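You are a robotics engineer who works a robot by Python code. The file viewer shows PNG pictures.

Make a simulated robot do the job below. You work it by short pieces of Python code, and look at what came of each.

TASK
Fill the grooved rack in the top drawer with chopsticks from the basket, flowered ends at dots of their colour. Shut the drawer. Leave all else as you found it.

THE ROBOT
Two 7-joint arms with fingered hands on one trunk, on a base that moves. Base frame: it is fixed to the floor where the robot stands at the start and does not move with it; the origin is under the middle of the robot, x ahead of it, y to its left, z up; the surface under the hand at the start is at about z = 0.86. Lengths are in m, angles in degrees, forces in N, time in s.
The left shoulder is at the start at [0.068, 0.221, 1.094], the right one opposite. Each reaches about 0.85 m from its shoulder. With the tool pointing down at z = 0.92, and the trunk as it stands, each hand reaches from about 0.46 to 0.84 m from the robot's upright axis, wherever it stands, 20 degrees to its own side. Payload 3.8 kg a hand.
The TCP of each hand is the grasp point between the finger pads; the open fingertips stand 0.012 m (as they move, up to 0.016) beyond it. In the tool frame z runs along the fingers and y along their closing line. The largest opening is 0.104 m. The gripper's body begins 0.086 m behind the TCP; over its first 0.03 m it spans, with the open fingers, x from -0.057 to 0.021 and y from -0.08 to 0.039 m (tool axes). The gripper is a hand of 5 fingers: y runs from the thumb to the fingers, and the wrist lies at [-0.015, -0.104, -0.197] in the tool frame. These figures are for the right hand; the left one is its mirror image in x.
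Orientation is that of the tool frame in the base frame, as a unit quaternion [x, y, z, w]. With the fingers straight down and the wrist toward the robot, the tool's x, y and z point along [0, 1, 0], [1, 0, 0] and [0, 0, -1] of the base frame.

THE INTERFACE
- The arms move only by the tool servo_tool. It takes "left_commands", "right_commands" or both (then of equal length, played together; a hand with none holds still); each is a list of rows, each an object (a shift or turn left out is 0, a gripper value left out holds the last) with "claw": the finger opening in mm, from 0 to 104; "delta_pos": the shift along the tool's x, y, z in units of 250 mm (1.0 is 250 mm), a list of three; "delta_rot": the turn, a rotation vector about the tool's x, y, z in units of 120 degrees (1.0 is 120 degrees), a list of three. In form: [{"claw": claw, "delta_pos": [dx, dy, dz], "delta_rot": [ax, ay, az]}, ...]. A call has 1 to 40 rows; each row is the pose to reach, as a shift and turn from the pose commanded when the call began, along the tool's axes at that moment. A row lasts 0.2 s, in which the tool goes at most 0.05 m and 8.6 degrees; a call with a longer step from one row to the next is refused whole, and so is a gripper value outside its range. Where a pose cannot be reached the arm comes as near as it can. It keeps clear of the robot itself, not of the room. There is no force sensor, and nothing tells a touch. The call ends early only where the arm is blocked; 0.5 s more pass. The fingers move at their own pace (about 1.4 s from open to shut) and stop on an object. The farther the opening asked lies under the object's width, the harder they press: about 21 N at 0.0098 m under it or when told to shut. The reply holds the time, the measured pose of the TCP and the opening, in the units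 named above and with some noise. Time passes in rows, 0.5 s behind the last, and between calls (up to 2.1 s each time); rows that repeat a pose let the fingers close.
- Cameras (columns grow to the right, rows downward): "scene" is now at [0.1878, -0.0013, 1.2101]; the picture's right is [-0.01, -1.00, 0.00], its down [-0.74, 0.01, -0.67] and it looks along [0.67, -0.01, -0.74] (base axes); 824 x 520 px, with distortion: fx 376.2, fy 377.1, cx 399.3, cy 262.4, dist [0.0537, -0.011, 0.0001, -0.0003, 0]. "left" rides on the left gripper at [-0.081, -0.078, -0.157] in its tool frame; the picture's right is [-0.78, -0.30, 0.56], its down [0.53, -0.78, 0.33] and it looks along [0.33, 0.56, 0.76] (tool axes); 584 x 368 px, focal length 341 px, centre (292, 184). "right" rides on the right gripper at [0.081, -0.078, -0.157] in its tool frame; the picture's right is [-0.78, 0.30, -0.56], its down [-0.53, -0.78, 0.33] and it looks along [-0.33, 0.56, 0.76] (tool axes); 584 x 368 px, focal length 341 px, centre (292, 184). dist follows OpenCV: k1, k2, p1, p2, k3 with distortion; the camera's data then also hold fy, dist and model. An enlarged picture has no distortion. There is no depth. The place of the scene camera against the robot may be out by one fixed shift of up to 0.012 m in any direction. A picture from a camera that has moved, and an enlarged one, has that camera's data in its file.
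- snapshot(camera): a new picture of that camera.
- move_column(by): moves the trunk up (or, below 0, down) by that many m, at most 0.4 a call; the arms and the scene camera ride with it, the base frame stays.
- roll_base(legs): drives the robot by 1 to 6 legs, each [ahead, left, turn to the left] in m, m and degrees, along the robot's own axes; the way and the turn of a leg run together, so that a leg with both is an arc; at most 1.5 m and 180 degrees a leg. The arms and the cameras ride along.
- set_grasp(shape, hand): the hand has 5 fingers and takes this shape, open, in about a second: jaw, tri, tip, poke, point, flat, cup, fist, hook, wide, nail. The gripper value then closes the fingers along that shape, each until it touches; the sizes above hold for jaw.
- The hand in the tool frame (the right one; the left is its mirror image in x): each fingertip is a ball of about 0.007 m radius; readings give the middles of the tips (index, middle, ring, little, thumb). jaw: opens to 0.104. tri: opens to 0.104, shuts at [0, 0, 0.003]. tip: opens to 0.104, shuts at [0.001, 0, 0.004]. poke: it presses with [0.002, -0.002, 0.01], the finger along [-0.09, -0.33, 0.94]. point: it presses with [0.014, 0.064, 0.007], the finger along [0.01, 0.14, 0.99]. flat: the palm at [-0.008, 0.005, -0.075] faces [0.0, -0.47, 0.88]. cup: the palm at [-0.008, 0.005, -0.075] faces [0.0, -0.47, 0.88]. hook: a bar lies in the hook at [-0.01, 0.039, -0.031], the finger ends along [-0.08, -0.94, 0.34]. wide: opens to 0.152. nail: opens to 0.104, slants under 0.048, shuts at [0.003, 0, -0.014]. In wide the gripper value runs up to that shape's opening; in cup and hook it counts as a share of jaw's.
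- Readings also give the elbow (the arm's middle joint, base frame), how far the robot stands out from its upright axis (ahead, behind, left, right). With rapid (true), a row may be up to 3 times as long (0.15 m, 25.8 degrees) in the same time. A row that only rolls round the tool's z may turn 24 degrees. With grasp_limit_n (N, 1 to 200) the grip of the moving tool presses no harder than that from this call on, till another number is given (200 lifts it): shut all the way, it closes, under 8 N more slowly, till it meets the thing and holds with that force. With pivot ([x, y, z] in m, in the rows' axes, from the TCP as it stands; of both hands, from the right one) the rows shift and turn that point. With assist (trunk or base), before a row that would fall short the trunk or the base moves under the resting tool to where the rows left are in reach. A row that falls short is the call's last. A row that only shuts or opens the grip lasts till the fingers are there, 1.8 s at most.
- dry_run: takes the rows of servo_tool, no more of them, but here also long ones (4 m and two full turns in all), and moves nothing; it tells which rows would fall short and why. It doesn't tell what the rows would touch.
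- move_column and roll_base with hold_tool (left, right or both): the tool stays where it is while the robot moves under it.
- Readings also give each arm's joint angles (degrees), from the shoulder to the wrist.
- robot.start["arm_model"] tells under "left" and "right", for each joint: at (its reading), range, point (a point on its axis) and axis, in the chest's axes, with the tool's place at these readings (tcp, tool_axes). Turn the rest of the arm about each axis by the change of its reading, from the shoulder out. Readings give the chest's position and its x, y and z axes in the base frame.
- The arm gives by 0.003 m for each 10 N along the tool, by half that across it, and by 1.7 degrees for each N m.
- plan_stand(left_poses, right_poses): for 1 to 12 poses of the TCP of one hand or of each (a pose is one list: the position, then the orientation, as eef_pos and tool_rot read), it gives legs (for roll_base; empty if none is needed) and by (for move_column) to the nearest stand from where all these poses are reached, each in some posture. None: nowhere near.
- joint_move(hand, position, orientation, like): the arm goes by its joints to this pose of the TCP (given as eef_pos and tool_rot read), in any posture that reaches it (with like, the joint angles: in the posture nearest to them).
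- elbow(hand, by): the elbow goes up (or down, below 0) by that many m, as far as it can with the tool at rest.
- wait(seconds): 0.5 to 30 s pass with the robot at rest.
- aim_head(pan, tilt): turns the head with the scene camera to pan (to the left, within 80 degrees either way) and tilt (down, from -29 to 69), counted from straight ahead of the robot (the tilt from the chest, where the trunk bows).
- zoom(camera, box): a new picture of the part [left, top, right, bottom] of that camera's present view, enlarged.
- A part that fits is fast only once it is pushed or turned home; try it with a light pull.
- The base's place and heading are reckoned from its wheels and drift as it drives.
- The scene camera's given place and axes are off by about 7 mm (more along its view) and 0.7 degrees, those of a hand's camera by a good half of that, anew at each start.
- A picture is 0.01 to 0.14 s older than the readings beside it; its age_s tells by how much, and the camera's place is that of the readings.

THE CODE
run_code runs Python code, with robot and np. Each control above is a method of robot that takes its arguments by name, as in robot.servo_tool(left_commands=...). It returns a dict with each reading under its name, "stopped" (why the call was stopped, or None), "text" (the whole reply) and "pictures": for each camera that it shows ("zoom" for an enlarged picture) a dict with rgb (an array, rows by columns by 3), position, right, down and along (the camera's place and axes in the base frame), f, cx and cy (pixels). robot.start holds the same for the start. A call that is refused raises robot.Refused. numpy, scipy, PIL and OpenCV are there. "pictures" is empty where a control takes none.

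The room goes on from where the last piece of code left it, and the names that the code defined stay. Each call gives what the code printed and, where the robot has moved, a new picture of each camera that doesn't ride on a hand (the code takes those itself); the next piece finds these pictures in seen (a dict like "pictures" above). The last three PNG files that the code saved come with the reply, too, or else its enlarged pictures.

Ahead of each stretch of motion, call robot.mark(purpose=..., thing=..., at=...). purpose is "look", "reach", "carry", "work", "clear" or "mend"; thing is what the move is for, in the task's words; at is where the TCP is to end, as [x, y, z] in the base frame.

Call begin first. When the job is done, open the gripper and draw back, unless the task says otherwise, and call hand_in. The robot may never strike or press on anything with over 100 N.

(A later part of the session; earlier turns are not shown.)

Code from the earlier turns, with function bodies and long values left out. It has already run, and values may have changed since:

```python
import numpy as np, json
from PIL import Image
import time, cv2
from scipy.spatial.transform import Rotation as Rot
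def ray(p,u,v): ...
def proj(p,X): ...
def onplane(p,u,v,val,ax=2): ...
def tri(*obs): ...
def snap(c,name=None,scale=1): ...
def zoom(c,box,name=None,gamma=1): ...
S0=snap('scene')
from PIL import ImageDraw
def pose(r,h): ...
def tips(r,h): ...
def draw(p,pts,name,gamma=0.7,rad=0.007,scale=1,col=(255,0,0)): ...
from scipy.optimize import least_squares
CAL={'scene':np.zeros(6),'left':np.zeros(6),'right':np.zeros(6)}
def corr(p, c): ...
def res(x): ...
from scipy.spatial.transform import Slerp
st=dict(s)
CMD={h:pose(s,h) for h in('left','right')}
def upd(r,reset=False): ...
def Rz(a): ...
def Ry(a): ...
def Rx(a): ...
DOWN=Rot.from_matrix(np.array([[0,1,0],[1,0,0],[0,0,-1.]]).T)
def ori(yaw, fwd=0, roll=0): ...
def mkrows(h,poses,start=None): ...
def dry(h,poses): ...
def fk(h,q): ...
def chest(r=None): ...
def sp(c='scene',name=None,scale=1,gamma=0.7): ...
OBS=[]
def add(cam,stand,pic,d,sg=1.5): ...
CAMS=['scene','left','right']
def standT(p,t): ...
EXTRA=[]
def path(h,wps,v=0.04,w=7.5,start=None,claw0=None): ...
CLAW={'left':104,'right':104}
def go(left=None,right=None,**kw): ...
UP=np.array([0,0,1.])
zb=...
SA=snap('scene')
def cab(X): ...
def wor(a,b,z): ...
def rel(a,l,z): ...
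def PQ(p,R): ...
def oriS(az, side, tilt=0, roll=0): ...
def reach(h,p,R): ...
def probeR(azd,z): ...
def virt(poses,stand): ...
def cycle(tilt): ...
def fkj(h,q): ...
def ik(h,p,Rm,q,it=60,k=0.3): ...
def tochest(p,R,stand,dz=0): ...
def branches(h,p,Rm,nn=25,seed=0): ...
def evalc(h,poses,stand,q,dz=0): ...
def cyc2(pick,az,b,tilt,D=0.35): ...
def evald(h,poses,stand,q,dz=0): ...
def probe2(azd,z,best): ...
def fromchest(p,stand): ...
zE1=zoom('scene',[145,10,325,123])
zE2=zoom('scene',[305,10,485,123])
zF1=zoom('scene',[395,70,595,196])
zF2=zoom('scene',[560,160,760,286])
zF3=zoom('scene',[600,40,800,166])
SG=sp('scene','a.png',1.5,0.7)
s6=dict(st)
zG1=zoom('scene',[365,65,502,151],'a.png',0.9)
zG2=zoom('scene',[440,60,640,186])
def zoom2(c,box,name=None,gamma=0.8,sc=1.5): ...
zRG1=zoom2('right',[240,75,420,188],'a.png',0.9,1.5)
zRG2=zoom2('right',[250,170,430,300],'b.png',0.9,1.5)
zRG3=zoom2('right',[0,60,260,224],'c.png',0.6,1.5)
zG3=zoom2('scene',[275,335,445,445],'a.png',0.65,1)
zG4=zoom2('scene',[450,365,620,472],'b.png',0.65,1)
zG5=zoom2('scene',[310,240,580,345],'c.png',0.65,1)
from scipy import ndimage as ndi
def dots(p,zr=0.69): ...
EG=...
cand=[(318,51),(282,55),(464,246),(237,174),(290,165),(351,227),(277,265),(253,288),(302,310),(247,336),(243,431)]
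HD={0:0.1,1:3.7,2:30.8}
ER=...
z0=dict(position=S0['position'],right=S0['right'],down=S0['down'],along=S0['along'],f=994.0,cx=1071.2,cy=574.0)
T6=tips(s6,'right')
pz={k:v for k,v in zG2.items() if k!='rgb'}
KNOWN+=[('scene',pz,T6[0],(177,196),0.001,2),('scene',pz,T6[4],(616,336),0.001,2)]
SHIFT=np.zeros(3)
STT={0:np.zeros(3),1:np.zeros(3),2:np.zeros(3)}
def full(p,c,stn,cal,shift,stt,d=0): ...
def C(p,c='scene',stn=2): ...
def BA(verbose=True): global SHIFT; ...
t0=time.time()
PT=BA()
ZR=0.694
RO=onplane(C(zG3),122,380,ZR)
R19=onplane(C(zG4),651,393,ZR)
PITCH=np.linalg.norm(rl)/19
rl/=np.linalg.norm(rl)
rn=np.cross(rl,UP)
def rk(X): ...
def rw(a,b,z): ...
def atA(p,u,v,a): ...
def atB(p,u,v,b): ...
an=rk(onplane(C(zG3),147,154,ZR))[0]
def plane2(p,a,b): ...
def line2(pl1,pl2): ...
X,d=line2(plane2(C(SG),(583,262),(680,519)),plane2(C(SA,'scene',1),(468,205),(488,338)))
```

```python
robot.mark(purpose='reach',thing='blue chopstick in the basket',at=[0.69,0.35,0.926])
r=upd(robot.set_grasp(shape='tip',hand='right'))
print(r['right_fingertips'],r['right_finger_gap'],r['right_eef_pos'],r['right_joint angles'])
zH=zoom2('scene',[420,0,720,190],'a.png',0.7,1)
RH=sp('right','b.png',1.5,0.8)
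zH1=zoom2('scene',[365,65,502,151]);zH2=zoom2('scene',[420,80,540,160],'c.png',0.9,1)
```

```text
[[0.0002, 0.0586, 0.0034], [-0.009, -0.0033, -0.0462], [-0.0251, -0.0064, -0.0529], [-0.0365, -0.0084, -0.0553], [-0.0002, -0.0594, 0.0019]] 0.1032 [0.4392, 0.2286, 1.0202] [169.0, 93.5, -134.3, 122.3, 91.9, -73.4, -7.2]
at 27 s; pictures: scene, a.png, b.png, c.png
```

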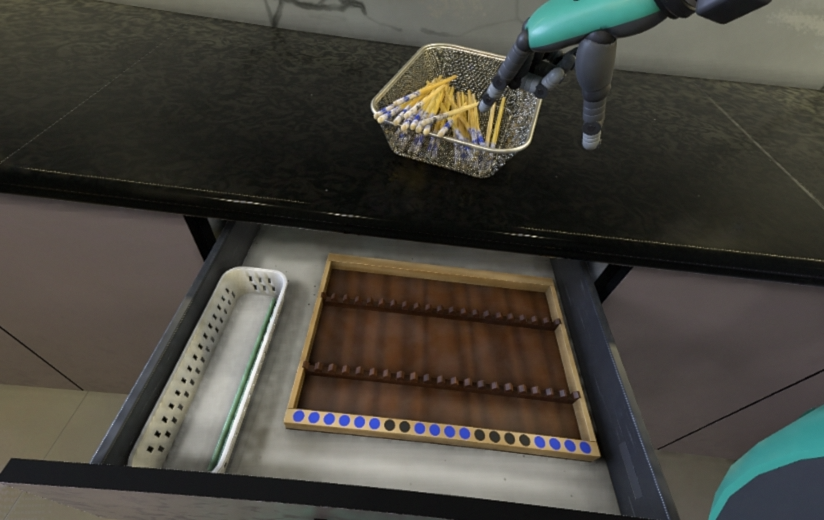

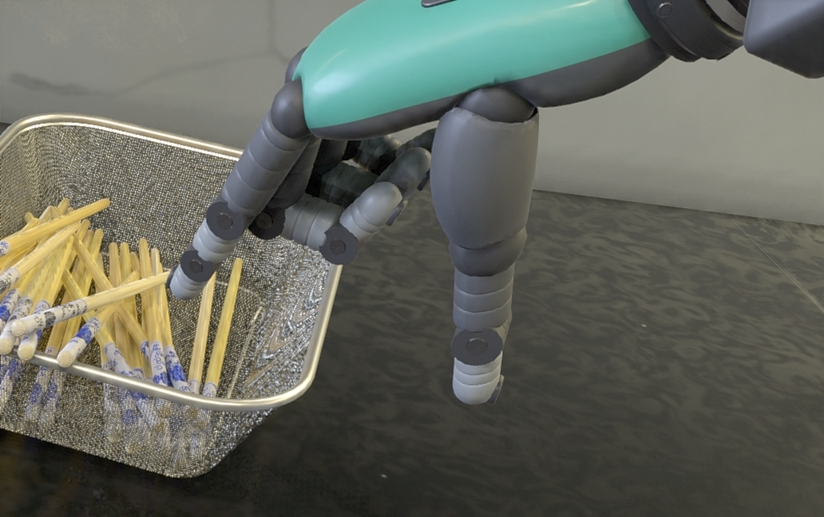

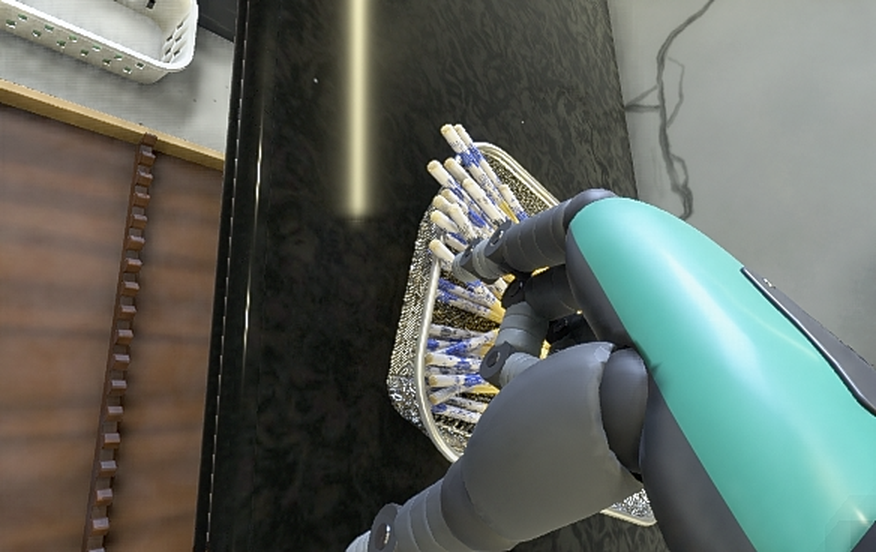

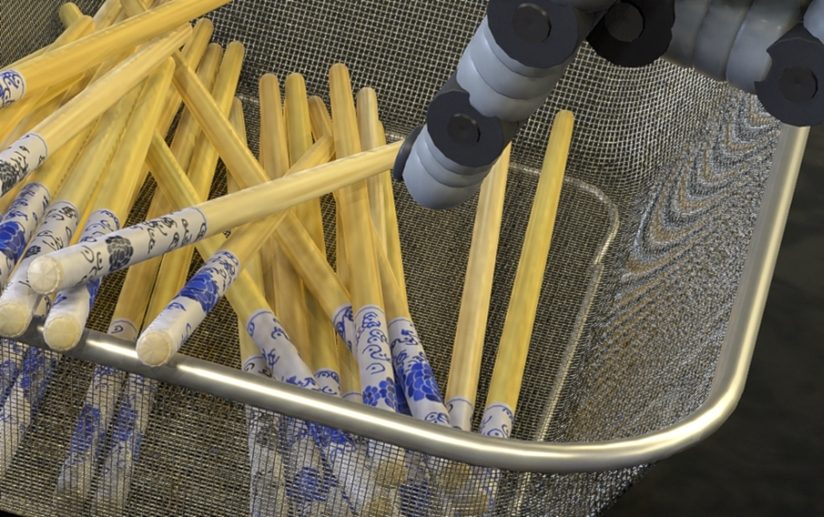

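```python
LEN=0.25; SLV=0.083
def sdir(az,pt): az,pt=np.radians([az,pt]); return np.array([np.cos(az)*np.cos(pt),np.sin(az)*np.cos(pt),np.sin(pt)])
def fit(obs,init=None,prior=None,freeL=False):
    """obs: (corrected pic, kind, u, v); kind e/s/t/o"""
    rays=[(ray(p,u,v),k) for p,k,u,v in obs]
    def f(x):
        e=x[:3];d=sdir(x[3]*100,x[4]*100);L=x[5];r=[(L-LEN)/(0.02 if freeL else 0.0003)]
        for (o,w),k in rays:
            if k=='o':
                c=np.cross(w,d);r.append((e-o)@c/np.linalg.norm(c)/0.0006)
            else:
                X=e+d*{'e':0.0005,'s':SLV,'t':L-0.001}[k];er=(X-o)-w*((X-o)@w)
                if k=='s':
                    c=np.cross(w,d);c/=np.linalg.norm(c);r+=[er@c/0.0006,er@np.cross(c,w)/0.0015]
                else: r+=list(er/0.0007)
        if prior: r+=list(prior(e,d))
        return np.array(r)
    x0=np.array([0.55,0.33,0.92,-0.15,-0.1,LEN]) if init is None else np.r_[init['e'],init['az']/100,init['pt']/100,LEN]
    so=least_squares(f,x0,x_scale=0.01);x=so.x
    return dict(e=x[:3],az=x[3]*100,pt=x[4]*100,d=sdir(x[3]*100,x[4]*100),L=x[5],cost=so.cost)
def show(k,S): print(k,'end',S['e'],'az %.1f pitch %.1f L %.4f cost %.1f'%(S['az'],S['pt'],S['L'],S.get('cost',0)),'tip',S['e']+S['d']*S['L'])
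def overlay(p,sticks,name,sc=1.5,gamma=0.85,pts=None,grid=False):
    im=Image.fromarray((255*(p['rgb']/255.)**gamma).astype(np.uint8))
    if sc!=1: im=im.resize((int(im.width*sc),int(im.height*sc)),Image.BICUBIC)
    d=ImageDraw.Draw(im)
    for k,S in sticks.items():
        ss=np.linspace(0,S['L'],12);P=S['e']+ss[:,None]*S['d'];P=P[(P-p['position'])@p['along']>0.02]
        if len(P)<2: continue
        uv=(proj(p,P)+0.5)*sc-0.5;d.line([tuple(x) for x in uv],fill=(255,0,0),width=1)
        for s_ in(0,SLV,S['L']):
            u,v=(proj(p,S['e']+s_*S['d'])[0]+0.5)*sc-0.5;d.ellipse([u-2,v-2,u+2,v+2],outline=(0,255,0))
        d.text(tuple(uv[0]+[-12,2]),k,fill=(0,255,255));d.text(tuple(uv[-1]+[3,-12]),k,fill=(0,255,255))
    if pts is not None:
        for X in np.atleast_2d(pts):
            z=(X-p['position'])@p['along'];u,v=proj(p,X)[0]*sc;rr=0.007*p['f']/z*sc;d.ellipse([u-rr,v-rr,u+rr,v+rr],outline=(255,0,255))
    im.save(name)
g=C(zG1);b=C(zb,'scene',1);z_=C(z0,'scene',0);rg1=C(zRG1,'right');rg2=C(zRG2,'right')
EB=dict(C=(96,257),E=(100,288),I=(152,305),K=(222,342),J=(170,339),H=(140,334),G=(124,326),F=(74,331),D=(60,318))
OB={k:[(g,'e',*EG[k]),(rg1,'e',ER[k][0]/1.5,ER[k][1]/1.5)]+([(b,'e',*EB[k])] if k in EB else []) for k in EG}
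OB['C']+=[(g,'t',548,70),(b,'t',448,153),(g,'s',331,165),(b,'s',233,217),(rg1,'o',515/1.5,325/1.5)]
OB['I']+=[(b,'t',531,238),(g,'o',660,239),(g,'s',499,293),(b,'s',305,278),(rg2,'o',530/1.5,280/1.5),(rg2,'o',440/1.5,135/1.5)]
OB['E']+=[(g,'t',485,118),(g,'s',345,225),(b,'s',218,248),(b,'o',390,186),(rg1,'o',440/1.5,340/1.5)]
OB['K']+=[(g,'t',614,222),(g,'s',523,330),(b,'s',331,302),(rg2,'s',390/1.5,131/1.5),(rg2,'o',460/1.5,206/1.5)]
OB['A']+=[(g,'o',165,245),(rg1,'o',445/1.5,228/1.5),(z_,'e',49,350),(z_,'o',170,302)]
OB['B']+=[(g,'s',215,254),(rg1,'s',455/1.5,297/1.5),(z_,'e',43,367),(g,'o',290,208)]
OB['D']+=[(g,'s',269,247),(rg1,'o',345/1.5,220/1.5),(b,'s',215,275),(g,'o',345,182)]
OB['F']+=[(g,'s',302,291),(rg1,'o',325/1.5,270/1.5),(b,'o',110,312)]
OB['G']+=[(g,'s',344,268),(rg1,'o',385/1.5,358/1.5),(g,'o',380,218)]
OB['H']+=[(g,'s',371,285),(rg1,'o',290/1.5,315/1.5),(g,'o',420,200)]
OB['J']+=[(g,'s',407,292),(g,'t',464,148),(rg1,'o',315/1.5,400/1.5),(b,'o',205,320),(b,'t',375,207)]
STK={}
for k in OB:
    STK[k]=fit(OB[k],freeL=k in'CIEKJ');show(k,STK[k])
overlay(C(zH1),STK,'a.png');overlay(b,STK,'b.png');overlay(rg1,STK,'c.png')
```

```text
A end [0.5254 0.4099 0.954 ] az -17.8 pitch -9.1 L 0.2500 cost 1.6 tip [0.7604 0.3346 0.9142]
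B end [0.5125 0.4021 0.9558] az -13.7 pitch -12.7 L 0.2500 cost 0.5 tip [0.7495 0.3444 0.9008]
C end [0.5851 0.3911 0.9451] az -21.2 pitch -9.8 L 0.2579 cost 1.4 tip [0.822  0.2993 0.9014]
D end [0.5249 0.3834 0.9487] az -8.1 pitch -13.6 L 0.2500 cost 112.5 tip [0.7655 0.3491 0.89  ]
E end [0.5307 0.3694 0.9577] az -11.8 pitch -12.4 L 0.2557 cost 0.9 tip [0.7752 0.3182 0.9028]
F end [0.4988 0.3687 0.9575] az -6.6 pitch -13.7 L 0.2500 cost 2.0 tip [0.7401 0.3407 0.8985]
G end [0.5168 0.3586 0.951 ] az -5.9 pitch -10.9 L 0.2500 cost 0.9 tip [0.761  0.3334 0.9039]
H end [0.5089 0.3503 0.9522] az -5.2 pitch -11.2 L 0.2500 cost 0.8 tip [0.7531 0.328  0.9035]
I end [0.514  0.3449 0.9603] az -23.0 pitch -14.8 L 0.2575 cost 2.7 tip [0.7432 0.2478 0.8944]
J end [0.5079 0.3392 0.9511] az -3.6 pitch -11.6 L 0.2554 cost 4.9 tip [0.7576 0.3237 0.8999]
K end [0.5072 0.3204 0.9515] az -11.1 pitch -14.3 L 0.2515 cost 3.5 tip [0.7464 0.2737 0.8896]
at 27 s; pictures: a.png, b.png, c.png
```

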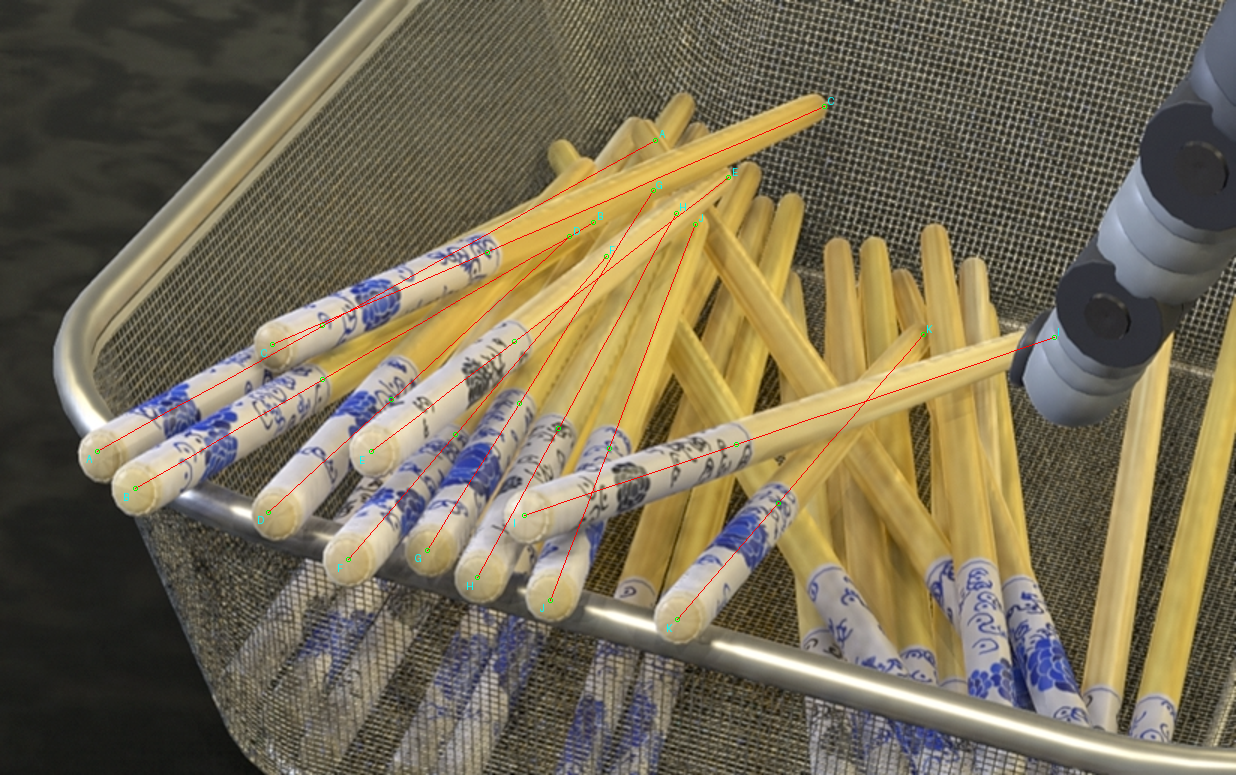

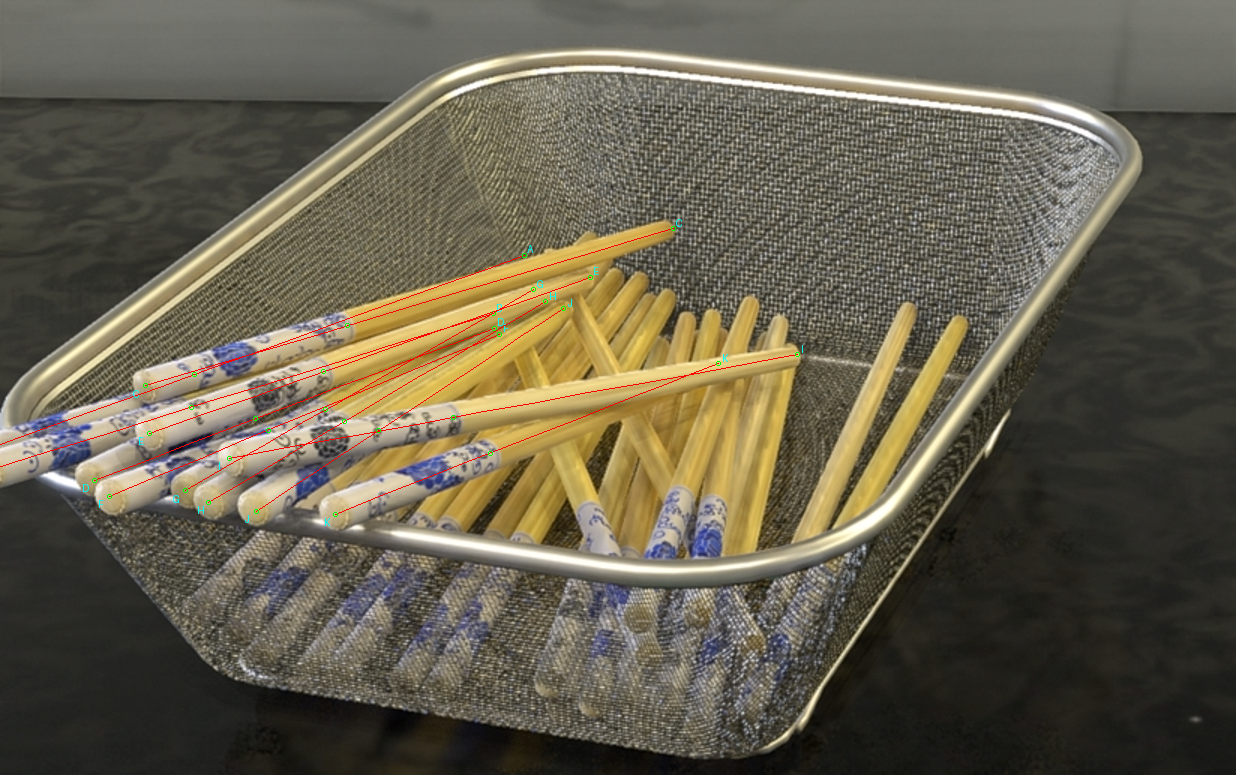

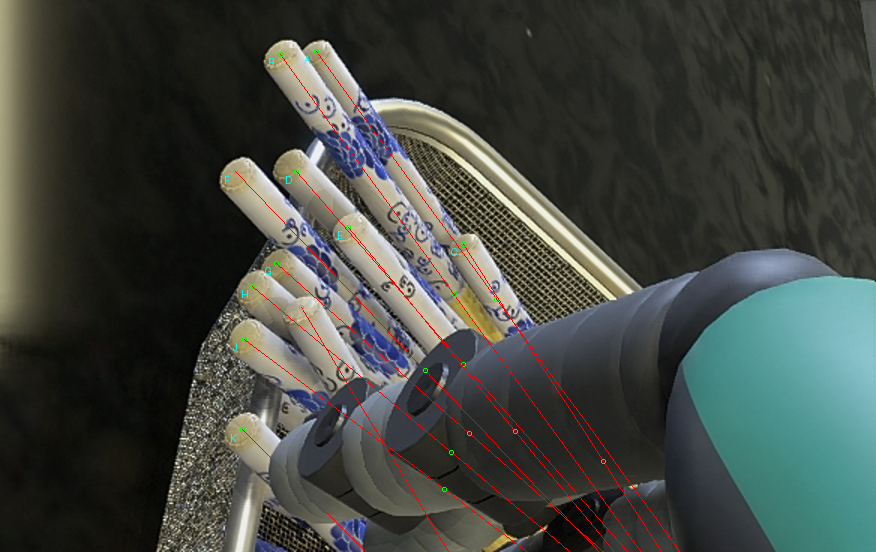

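```python
LEN=0.255
RAZ=np.degrees(np.arctan2(rn[1],rn[0]))
def gpose(S,s_,rel_tilt=15,roll=0,zoff=0.004,yoff=0.0,xoff=0.0):
    R=Rz(S['az'])*Ry(-S['pt'])*Rx(roll)*Ry(-rel_tilt)*Rz(90)*DOWN
    return S['e']+S['d']*s_-R.apply([xoff,yoff,zoff]),R
S=STK['I'];pg,Rg=gpose(S,0.108)
print(pg,Rg.apply([0,0,1]),Rg.apply([0,1,0]),Rg.inv().apply(S['d']))
pre=pg-Rg.apply([0,0,0.03])
app=path('right',[(pg+[-0.05,-0.01,0.085],Rg,30,0.045),(pre,Rg,20,0.03)])
def placepose(eT,dT,Rnow,i,z,pitch=0,a0=None,db=0,roll=0):
    """tool pose that puts a stick (end eT, direction dT in the tool frame) in groove i, its middle at height z"""
    dw=np.cos(np.radians(pitch))*rn+np.sin(np.radians(pitch))*UP
    yT=np.array([0,1.,0]);yT=yT-dT*(yT@dT);yT/=np.linalg.norm(yT)
    yw=Rot.from_rotvec(dw*np.radians(roll)).apply(rl)
    R=Rot.from_matrix(np.c_[dw,yw,np.cross(dw,yw)]@np.c_[dT,yT,np.cross(dT,yT)].T)
    mid=rw(0.1402+(a0 or 0),-i*PITCH+db,z)
    return mid-R.apply(eT+dT*LEN/2),R
eT=Rg.inv().apply(S['e']-pg);dT=Rg.inv().apply(S['d'])
for i in(0,6,12,19):
    w=[(pg+[0,0,0.06],Rg,0),(pg+[-0.08,0,0.07],Rg,0),(*placepose(eT,dT,Rg,i,0.92,-20,-0.035),0),(*placepose(eT,dT,Rg,i,0.80,-10,-0.035),0),(*placepose(eT,dT,Rg,i,0.70),0)]
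    P=app+[(pg,Rg,20)]+path('right',w,start=(pg,Rg),claw0=0,v=0.048,w=8.4)
    print(i,len(P),dry('right',P).split('\n')[0])
print('counter edge in rack a',rk(wor(0.017,0,0.86)),'drawer front inner',rk(wor(-0.29,0,0.8)))
```

```text
[0.6101 0.3042 0.9367] [ 0.003  -0.0013 -1.    ] [ 0.3901  0.9208 -0.    ] [-0.9659  0.      0.2588]
0 21 every row is in reach
6 20 every row is in reach
12 20 every row is in reach
19 22 every row is in reach
counter edge in rack a [ 0.2126 -0.1258  0.86  ] drawer front inner [-0.0944 -0.1248  0.8   ]
at 27 s; pictures: scene
```

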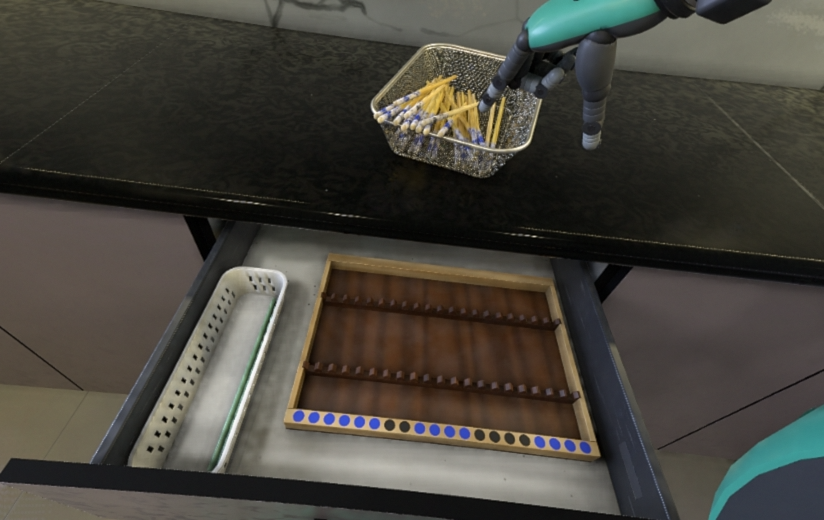

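```python
robot.mark(purpose='reach',thing='black-flowered chopstick in the basket',at=pg.tolist())
r=go(right=app)
print(r['right_fingertips'])
def box_around(p,P,m=15,W=None,H=None,minw=0):
    uv=proj(p,P);lo=uv.min(0)-m;hi=uv.max(0)+m;H,W=p['rgb'].shape[:2]
    c=(lo+hi)/2;w=max(hi[0]-lo[0],(hi[1]-lo[1])*W/H,W/6,minw);w=min(w,W);h=w*H/W
    l=np.clip(c[0]-w/2,0,W-w);t=np.clip(c[1]-h/2,0,H-h)
    return [l,t,l+w,t+h]
def look(S,s0=0,s1=None,extra=True,sc=(1,1.5),m=12,sticks=None):
    P=[S['e']+S['d']*s0,S['e']+S['d']*(s1 or S['L'])];T=tips(st,'right')[[0,4]]
    out={}
    for c,nm,k in(('scene','a.png',sc[0]),('right','b.png',sc[1])):
        p=C(snap(c),c);out[c+'_full']=p
        q=C(zoom(c,box_around(p,np.vstack([P,T]),m)),c);out[c]=q
        overlay(q,sticks if sticks is not None else {'':S},nm,k,pts=T if extra else None)
    return out
V=look(S)
```

```text
right at [0.6081 0.3048 0.9646] err [-0.0019  0.0006 -0.0021] rot err [ 0.01 -0.16 -0.11] gap 0.0198 q [125.5, 56.3, -116.7, 67.3, 124.2, -57.2, -34.4] elbow [0.3068, 0.0225, 1.1588]
t 29.1 stopped None
[[0.0011, 0.0151, 0.0028], [-0.0095, -0.0039, -0.0484], [-0.0251, -0.0068, -0.0563], [-0.0353, -0.0077, -0.0623], [-0.0001, -0.018, 0.0032]]
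at 29 s; pictures: scene, a.png, b.png
```

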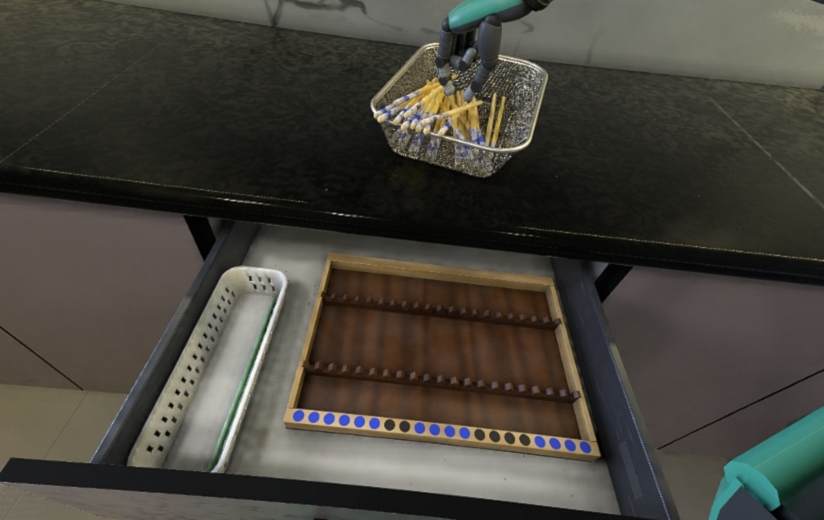

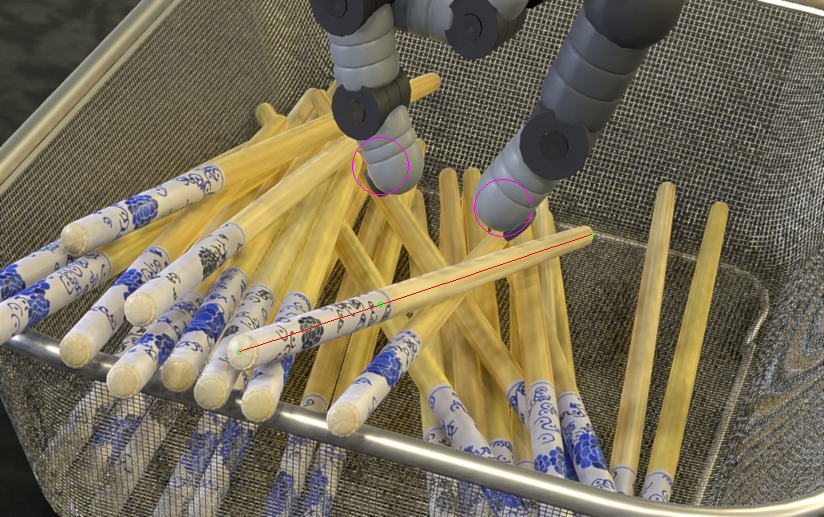

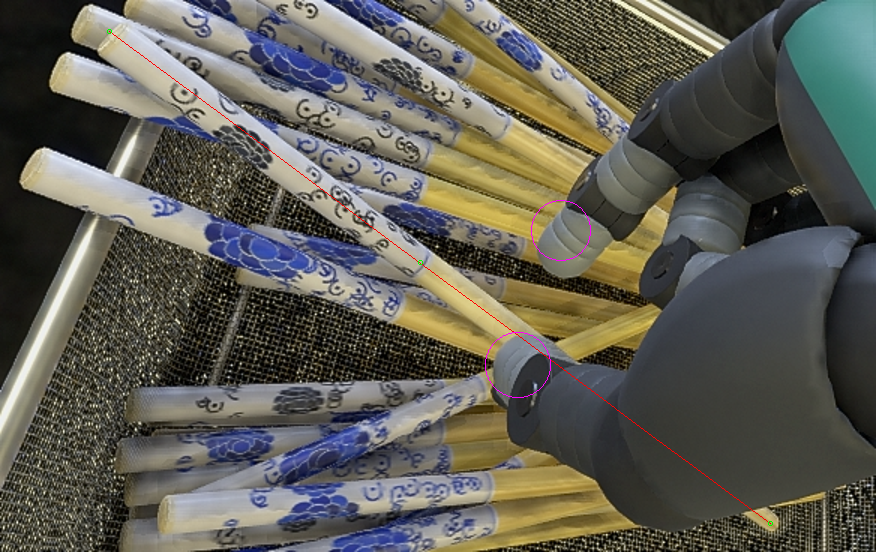

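```python
r_=robot.snapshot(camera='right');print(r_.keys());print(r_['text'])
print(r_['pictures']['right']['position'],V['right_full']['position'],st['right_eef_pos'])
CAMT=np.array([0.081,-0.078,-0.157])
p_,R_=pose(st,'right');print(p_+R_.apply(CAMT))
print(dry('right',[(pre,Rg,20)]))
print(tips(st,'right')[[0,4]])
V=look(S,0.07,0.14,m=25)
```

```text
dict_keys(['stopped', 'text', 'taken', 'pictures'])
taken
[0.5036 0.2641 1.1221] [0.5049 0.2673 1.1197] [0.6081, 0.3048, 0.9646]
[0.5021 0.265  1.121 ]
every row is in reach
right fingertips at the last pose, as now bent (base frame): [[0.614, 0.319, 0.962], [0.616, 0.297, 1.014], [0.63, 0.289, 1.023], [0.639, 0.283, 1.029], [0.603, 0.289, 0.963]]
[[0.613  0.3191 0.9618]
 [0.6012 0.2882 0.9614]]
at 29 s; pictures: scene, a.png, b.png
```

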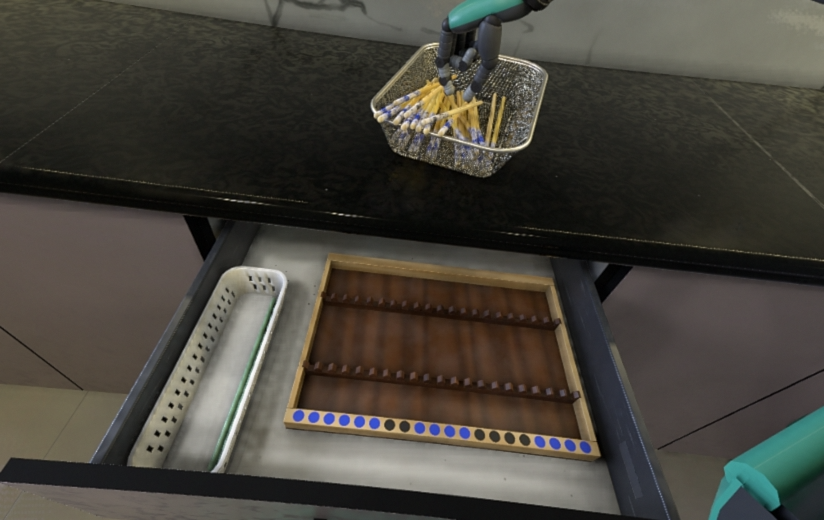

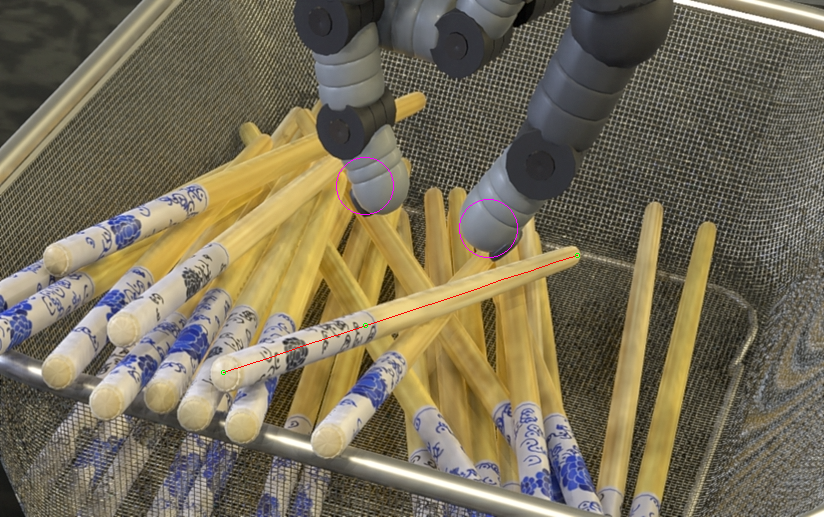

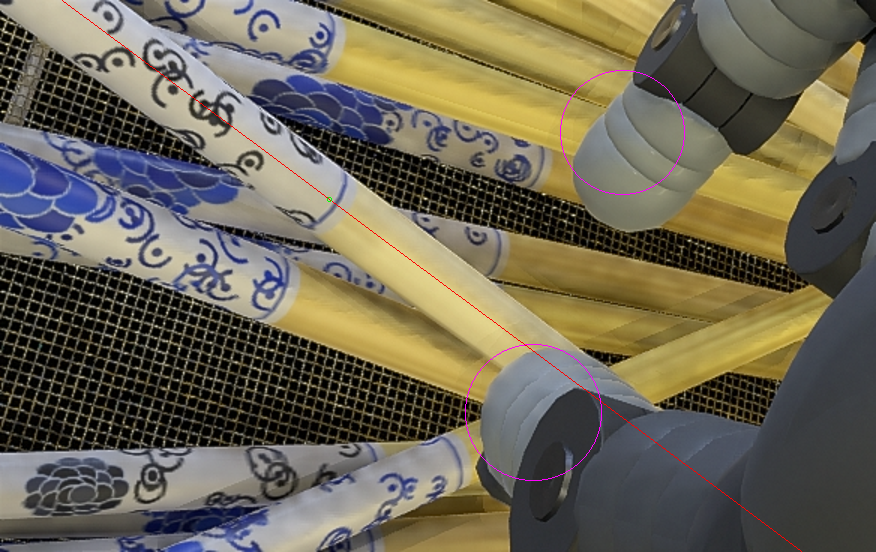

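```python
def grab(pg,Rg,opening=17,lim=10,lift=(0,0,0.065),thing='chopstick',first=0.012):
    p0=CMD['right'][0];dist=np.linalg.norm(p0-pg)
    us=[0.5,0.85,1.0] if dist>0.015 else [0.7,1.0]
    sl=Slerp([0,1],Rot.concatenate([CMD['right'][1],Rg]))
    robot.mark(purpose='reach',thing=thing,at=[float(v) for v in pg])
    r=go(right=[(p0+(pg-p0)*u,sl(u),opening) for u in us]+[(pg,Rg,0)],grasp_limit_n=lim)
    print('tips',r['right_fingertips'][0],r['right_fingertips'][4])
    return r
def lift(pg,Rg,vec,thing='chopstick',R2=None):
    vec=np.array(vec,float);R2=R2 or Rg
    robot.mark(purpose='carry',thing=thing,at=[float(v) for v in pg+vec])
    P=[(pg+[0,0,0.006],Rg,0),(pg+[0,0,0.018],Rg,0)]+path('right',[(pg+vec,R2,0)],start=(pg+[0,0,0.018],Rg),claw0=0,v=0.025)
    return go(right=P)
r=grab(pg,Rg,thing='black-flowered chopstick')
if 0.002<r['right_finger_gap']<0.0105:
    r=lift(pg,Rg,[-0.02,0,0.065],'black-flowered chopstick')
def held(eT,dT):
    p,R=pose(st,'right');return dict(e=p+R.apply(eT),d=R.apply(dT),L=LEN,az=np.degrees(np.arctan2(*R.apply(dT)[1::-1])),pt=np.degrees(np.arcsin(R.apply(dT)[2])))
V=look(held(eT,dT))
```

```text
right at [0.6092 0.3036 0.9363] err [-0.0009 -0.0006 -0.0004] rot err [ 0.01 -0.16 -0.11] gap 0.0023 q [123.0, 56.7, -117.8, 68.2, 124.7, -53.7, -35.6] elbow [0.3059, 0.0185, 1.1525]
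t 31.4 stopped None
tips [0.0012, 0.0082, 0.0035] [0.0004, -0.0091, 0.0033]
right at [0.5897 0.305  1.0025] err [-0.0004  0.0008  0.0008] rot err [ 0.01 -0.16 -0.11] gap 0.001 q [130.3, 58.4, -116.7, 72.2, 121.6, -59.9, -29.7] elbow [0.2973, 0.0047, 1.1717]
t 33.0 stopped None
at 33 s; pictures: scene, a.png, b.png
```

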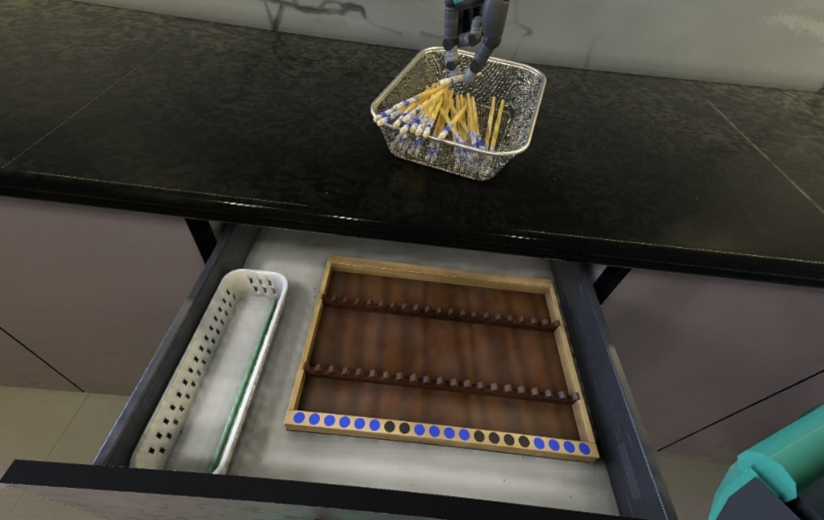

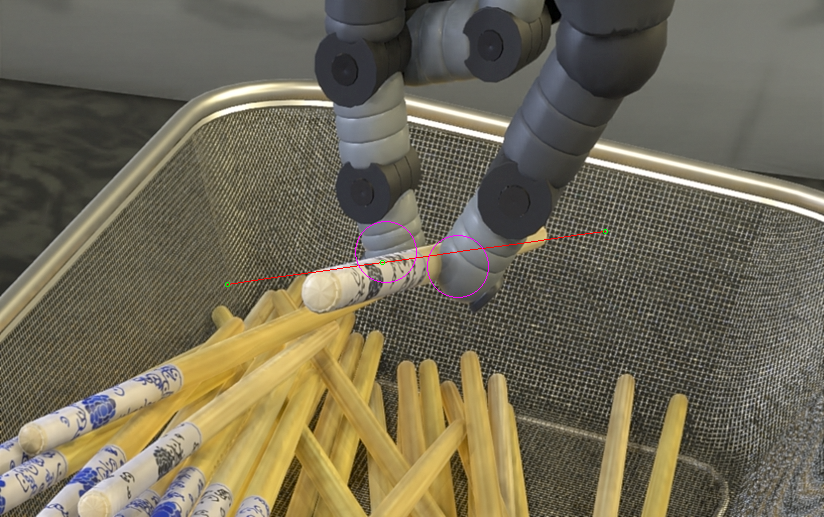

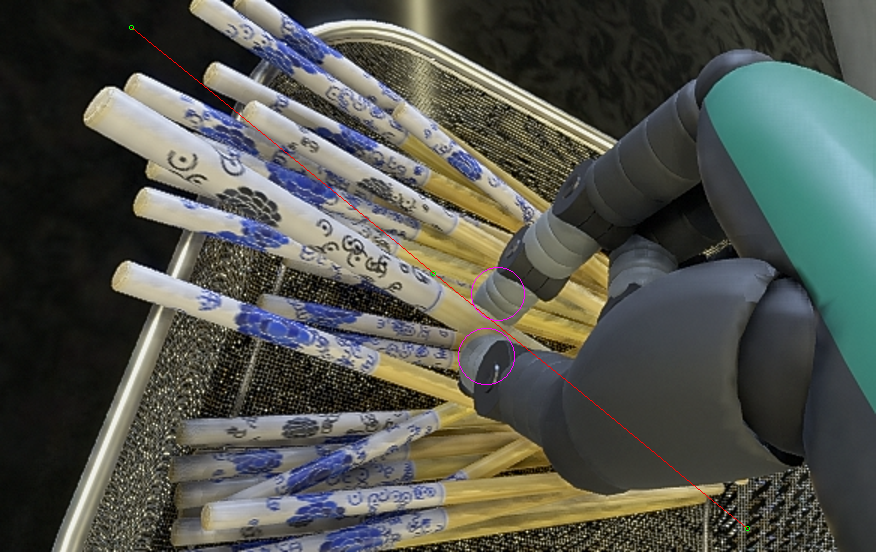

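```python
def ob(V,sc=(),rt=(),k=(1,1.5)):
    return [(V['scene'],t,(u+0.5)/k[0]-0.5,(v+0.5)/k[0]-0.5) for t,u,v in sc]+[(V['right'],t,(u+0.5)/k[1]-0.5,(v+0.5)/k[1]-0.5) for t,u,v in rt]
def inhand(S):
    p,R=CMD['right'];e=R.inv().apply(S['e']-p);d=R.inv().apply(S['d']);s_=-(e@d)
    print('in tool: dir',d,'yaw %.1f tilt %.1f'%(np.degrees(np.arctan2(d[1],-d[0])),np.degrees(np.arcsin(d[2]))),'grip at',round(s_,4),'nearest',e+d*s_);return e,d
Sh=fit(ob(V,[('e',319,292),('t',541,234),('s',413,268)],[('e',101,108),('s',437,301),('t',742,485)]),held(eT,dT),freeL=True);show('I',Sh)
eT,dT=inhand(Sh)
V=look(Sh)
```

```text
I end [0.4911 0.3284 1.028 ] az -15.0 pitch -16.6 L 0.2583 cost 2.7 tip [0.7303 0.2644 0.9544]
in tool: dir [-0.9483  0.133   0.288 ] yaw 8.0 tilt 16.7 grip at 0.1052 nearest [ 0.0008 -0.0024  0.0036]
at 33 s; pictures: a.png, b.png
```

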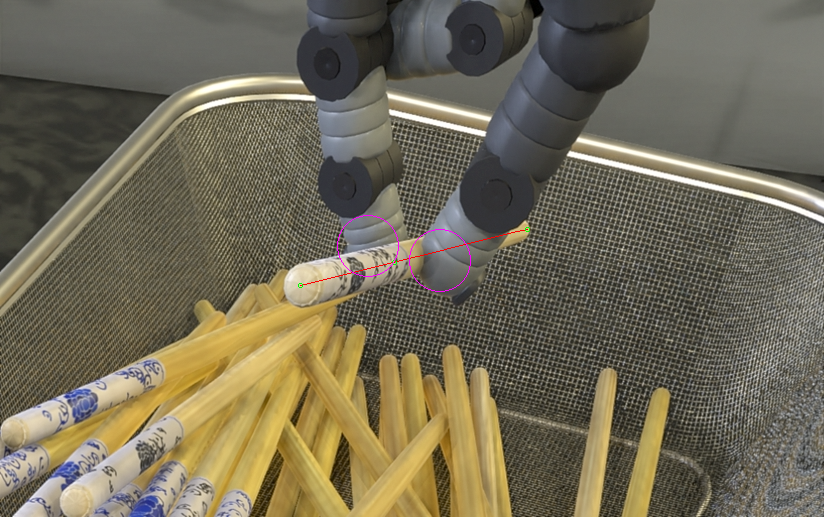

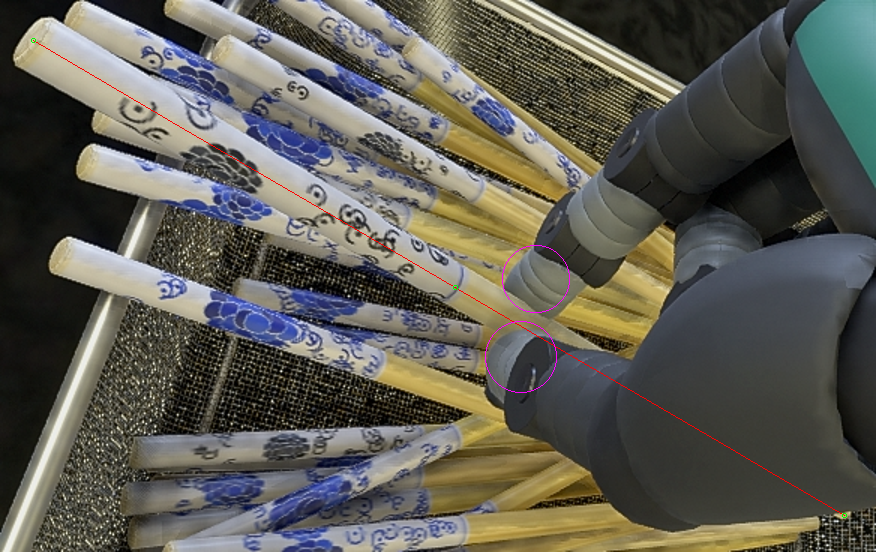

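```python
LEN=0.254
def spath(wps,start=None,v=0.047,w=8.0,claw0=None,ease=True,rad=0.5):
    """smooth path: dense polyline -> low-pass -> resample with an eased start and end"""
    dense=path('right',[(x[0],x[1],x[2],(x[3] if len(x)>3 else v)/12) for x in wps],w=w/12,start=start,claw0=claw0)
    p0,R0_=start or CMD['right'];c0_=claw0 if claw0 is not None else CLAW['right']
    P=np.array([p0]+[x[0] for x in dense]);Q=np.array([R0_.as_quat()]+[x[1].as_quat() for x in dense]);Cc=np.array([c0_]+[x[2] for x in dense])
    for i in range(1,len(Q)):
        if Q[i]@Q[i-1]<0:Q[i]=-Q[i]
    A=np.c_[P,Q,Cc];pad=int(12*rad*1.2) if ease else 0
    if ease:
        A=np.r_[[A[0]]*pad,A,[A[-1]]*pad];k=np.hanning(2*pad+3)[1:-1];k/=k.sum()
        A=np.array([np.convolve(np.r_[[A[0,j]]*pad,A[:,j],[A[-1,j]]*pad],k,'valid') for j in range(8)]).T
        A=A[pad//2:len(A)-pad//3];A[-1]=np.r_[P[-1],Q[-1],Cc[-1]]
    N=int(np.ceil((len(A)-1)/12));ix=np.linspace(0,len(A)-1,N+1)[1:]
    B=np.array([np.interp(ix,np.arange(len(A)),A[:,j]) for j in range(8)]).T
    return [(b[:3],Rot.from_quat(b[3:7]),float(np.clip(b[7],0,104))) for b in B]
def boxd(X,lo,hi): return np.linalg.norm(np.maximum(np.maximum(np.array(lo)-X,X-np.array(hi)),0),axis=-1)
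HANDPTS=np.array([[0.081,-0.078,-0.157,0.03],[0.04,-0.09,-0.16,0.015],[-0.015,-0.104,-0.197,0.05],[-0.015,-0.08,-0.15,0.04],[0,-0.05,-0.11,0.028],[-0.035,-0.05,-0.11,0.025],[0.005,0.015,-0.08,0.02],[-0.04,0.012,-0.08,0.02],[0,-0.04,-0.06,0.017],[0,-0.033,-0.04,0.011],[0,-0.022,-0.012,0.009],[0,0.024,-0.04,0.01],[0,0.018,-0.012,0.009],[-0.012,0.012,-0.03,0.009],[-0.03,0.01,-0.035,0.009],[-0.045,0.01,-0.045,0.009]])
def clear(P,eT=None,dT=None,start=None):
    P=[(*(start or CMD['right']),0)]+list(P);out={}
    for (p1,R1,_),(p2,R2,_) in zip(P[:-1],P[1:]):
        for u in(0.33,0.66,1):
            p=p1+(p2-p1)*u;R=R1*Rot.from_rotvec(u*(R1.inv()*R2).as_rotvec())
            sets={'hand':(p+R.apply(HANDPTS[:,:3]),HANDPTS[:,3])}
            if eT is not None: sets['stick']=(p+R.apply(eT+np.linspace(0,LEN,26)[:,None]*dT),0.004)
            for nm,(X,rr) in sets.items():
                Y=rk(X)
                for o,dd in dict(counter=boxd(Y,[0.21,-2,0.818],[1,2,0.86]),front=boxd(Y,[-0.112,-0.46,0.63],[-0.093,0.21,0.816]),wall=boxd(Y,[-0.1,-0.44,0.65],[0.5,-0.416,0.75]),rim=boxd(X,[0.495,0.19,0.86],[0.545,0.43,RIMTOP])).items():
                    out[nm+'-'+o]=min(out.get(nm+'-'+o,9),float((dd-rr).min()))
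    return {k:round(v,3) for k,v in out.items() if v<0.04}
RIMTOP=0.963
def carry(eT,dT,i,zpre=0.728,roll=0):
    p,R=CMD['right'];tl=np.degrees(np.arcsin(dT[2]));b0=rk(p)[1];bi=-i*PITCH
    pp=lambda z,pt,a0,db=0,ro=0:placepose(eT,dT,R,i,z,pt,a0,db,ro)
    pt=-min(tl+3,22)
    w=[(*pp(1.025,-10,0.24,(b0-bi)*0.85),0),(*pp(1.012,-13,0.05,(b0-bi)*0.4),0),(*pp(0.925,pt,-0.075,(b0-bi)*0.1),0),(*pp(0.80,pt*0.55,-0.075,0,roll*0.7),0),(*pp(zpre+0.015,-1,-0.01,0,roll),0,0.04),(*pp(zpre,0,0,0,roll),0,0.02)]
    return spath(w,claw0=0)
P=carry(eT,dT,6);print(len(P),clear(P,eT,dT),dry('right',P).split('\n')[0])
for p,R,c in P: print(rk(p).round(3),end=' ')
```

```text
17 {'stick-counter': 0.018, 'stick-front': 0.038, 'stick-rim': -0.004} right hand would fall short: row 12, 13 (row 12: joint 4 at its end (1 is at the shoulder); short by 0.011 m and 1.0 degrees; another posture of the arm reaches the last pose; with assist the robot looks for a place from which the rows are in reach)
[ 0.368 -0.162  1.009] [ 0.364 -0.158  1.021] [ 0.355 -0.155  1.031] [ 0.314 -0.15   1.03 ] [ 0.269 -0.145  1.027] [ 0.224 -0.141  1.024] [ 0.179 -0.136  1.02 ] [ 0.14  -0.132  1.   ] [ 0.103 -0.128  0.975] [ 0.065 -0.124  0.949] [ 0.046 -0.121  0.914] [ 0.045 -0.119  0.869] [ 0.045 -0.118  0.823] [ 0.063 -0.117  0.79 ] [ 0.091 -0.117  0.764] [ 0.112 -0.117  0.741] [ 0.118 -0.117  0.732]
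at 33 s; pictures: scene
```

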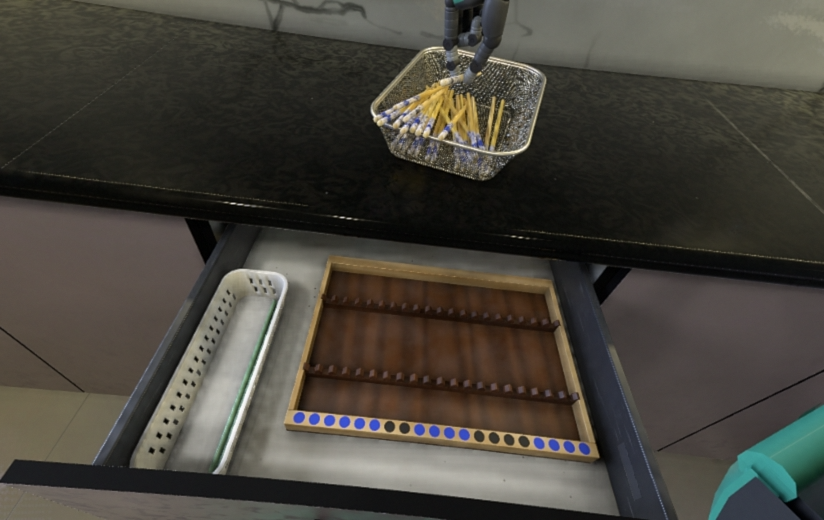

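```python
def stickpose(eT,dT,tip,pitch,roll=0,yaw=0):
    a=Rz(yaw).apply(rn);l=Rz(yaw).apply(rl)
    dw=np.cos(np.radians(pitch))*a+np.sin(np.radians(pitch))*UP
    yT=np.array([0,1.,0]);yT=yT-dT*(yT@dT);yT/=np.linalg.norm(yT)
    yw=Rot.from_rotvec(dw*np.radians(roll)).apply(l)
    R=Rot.from_matrix(np.c_[dw,yw,np.cross(dw,yw)]@np.c_[dT,yT,np.cross(dT,yT)].T)
    return rw(*tip)-R.apply(eT+dT*LEN),R
AMID=0.1402
def carry(eT,dT,i,zpre=0.726,roll=0,dip=9,rollmid=0):
    p,R=CMD['right'];tl=np.degrees(np.arcsin(dT[2]));tp=rk(p+R.apply(eT+dT*LEN));b0=tp[1];bi=-i*PITCH
    d0=R.apply(dT);y0=np.degrees(np.arctan2(d0[1],d0[0]))-RAZ;p0=np.degrees(np.arcsin(d0[2]))
    sp_=lambda a,u,z,pt,ro=0:(*stickpose(eT,dT,(a,b0+(bi-b0)*u,z),pt,ro,y0*(1-min(1,u*1.15))),0)
    pt=-min(tl+dip,32)
    w=[sp_(max(0.36,tp[0]-0.12),0.2,max(0.985,tp[2]),min(p0,-8)*0.5-5),sp_(0.275,0.5,0.982,pt*0.7,rollmid*0.5),sp_(0.19,0.85,0.885,pt,rollmid),sp_(0.188,1,0.803,pt,rollmid),sp_(AMID+LEN/2-0.012,1,zpre+0.016,-4,roll)+(0.04,),sp_(AMID+LEN/2,1,zpre,0,roll)+(0.02,)]
    return spath(w,claw0=0)
for i in(6,0,11,15,19):
    P=carry(eT,dT,i);print(i,len(P),clear(P,eT,dT),dry('right',P).split('\n')[0])
```

```text
6 15 {'stick-counter': 0.015, 'stick-rim': 0.004} every row is in reach
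0 16 {'stick-counter': 0.015, 'stick-rim': 0.011} every row is in reach
11 15 {'stick-counter': 0.015, 'stick-rim': 0.004} every row is in reach
15 15 {'stick-counter': 0.014, 'stick-rim': 0.004} every row is in reach
19 16 {'hand-wall': 0.009, 'stick-counter': 0.015, 'stick-wall': 0.034, 'stick-rim': 0.016} every row is in reach
at 33 s; pictures: scene
```

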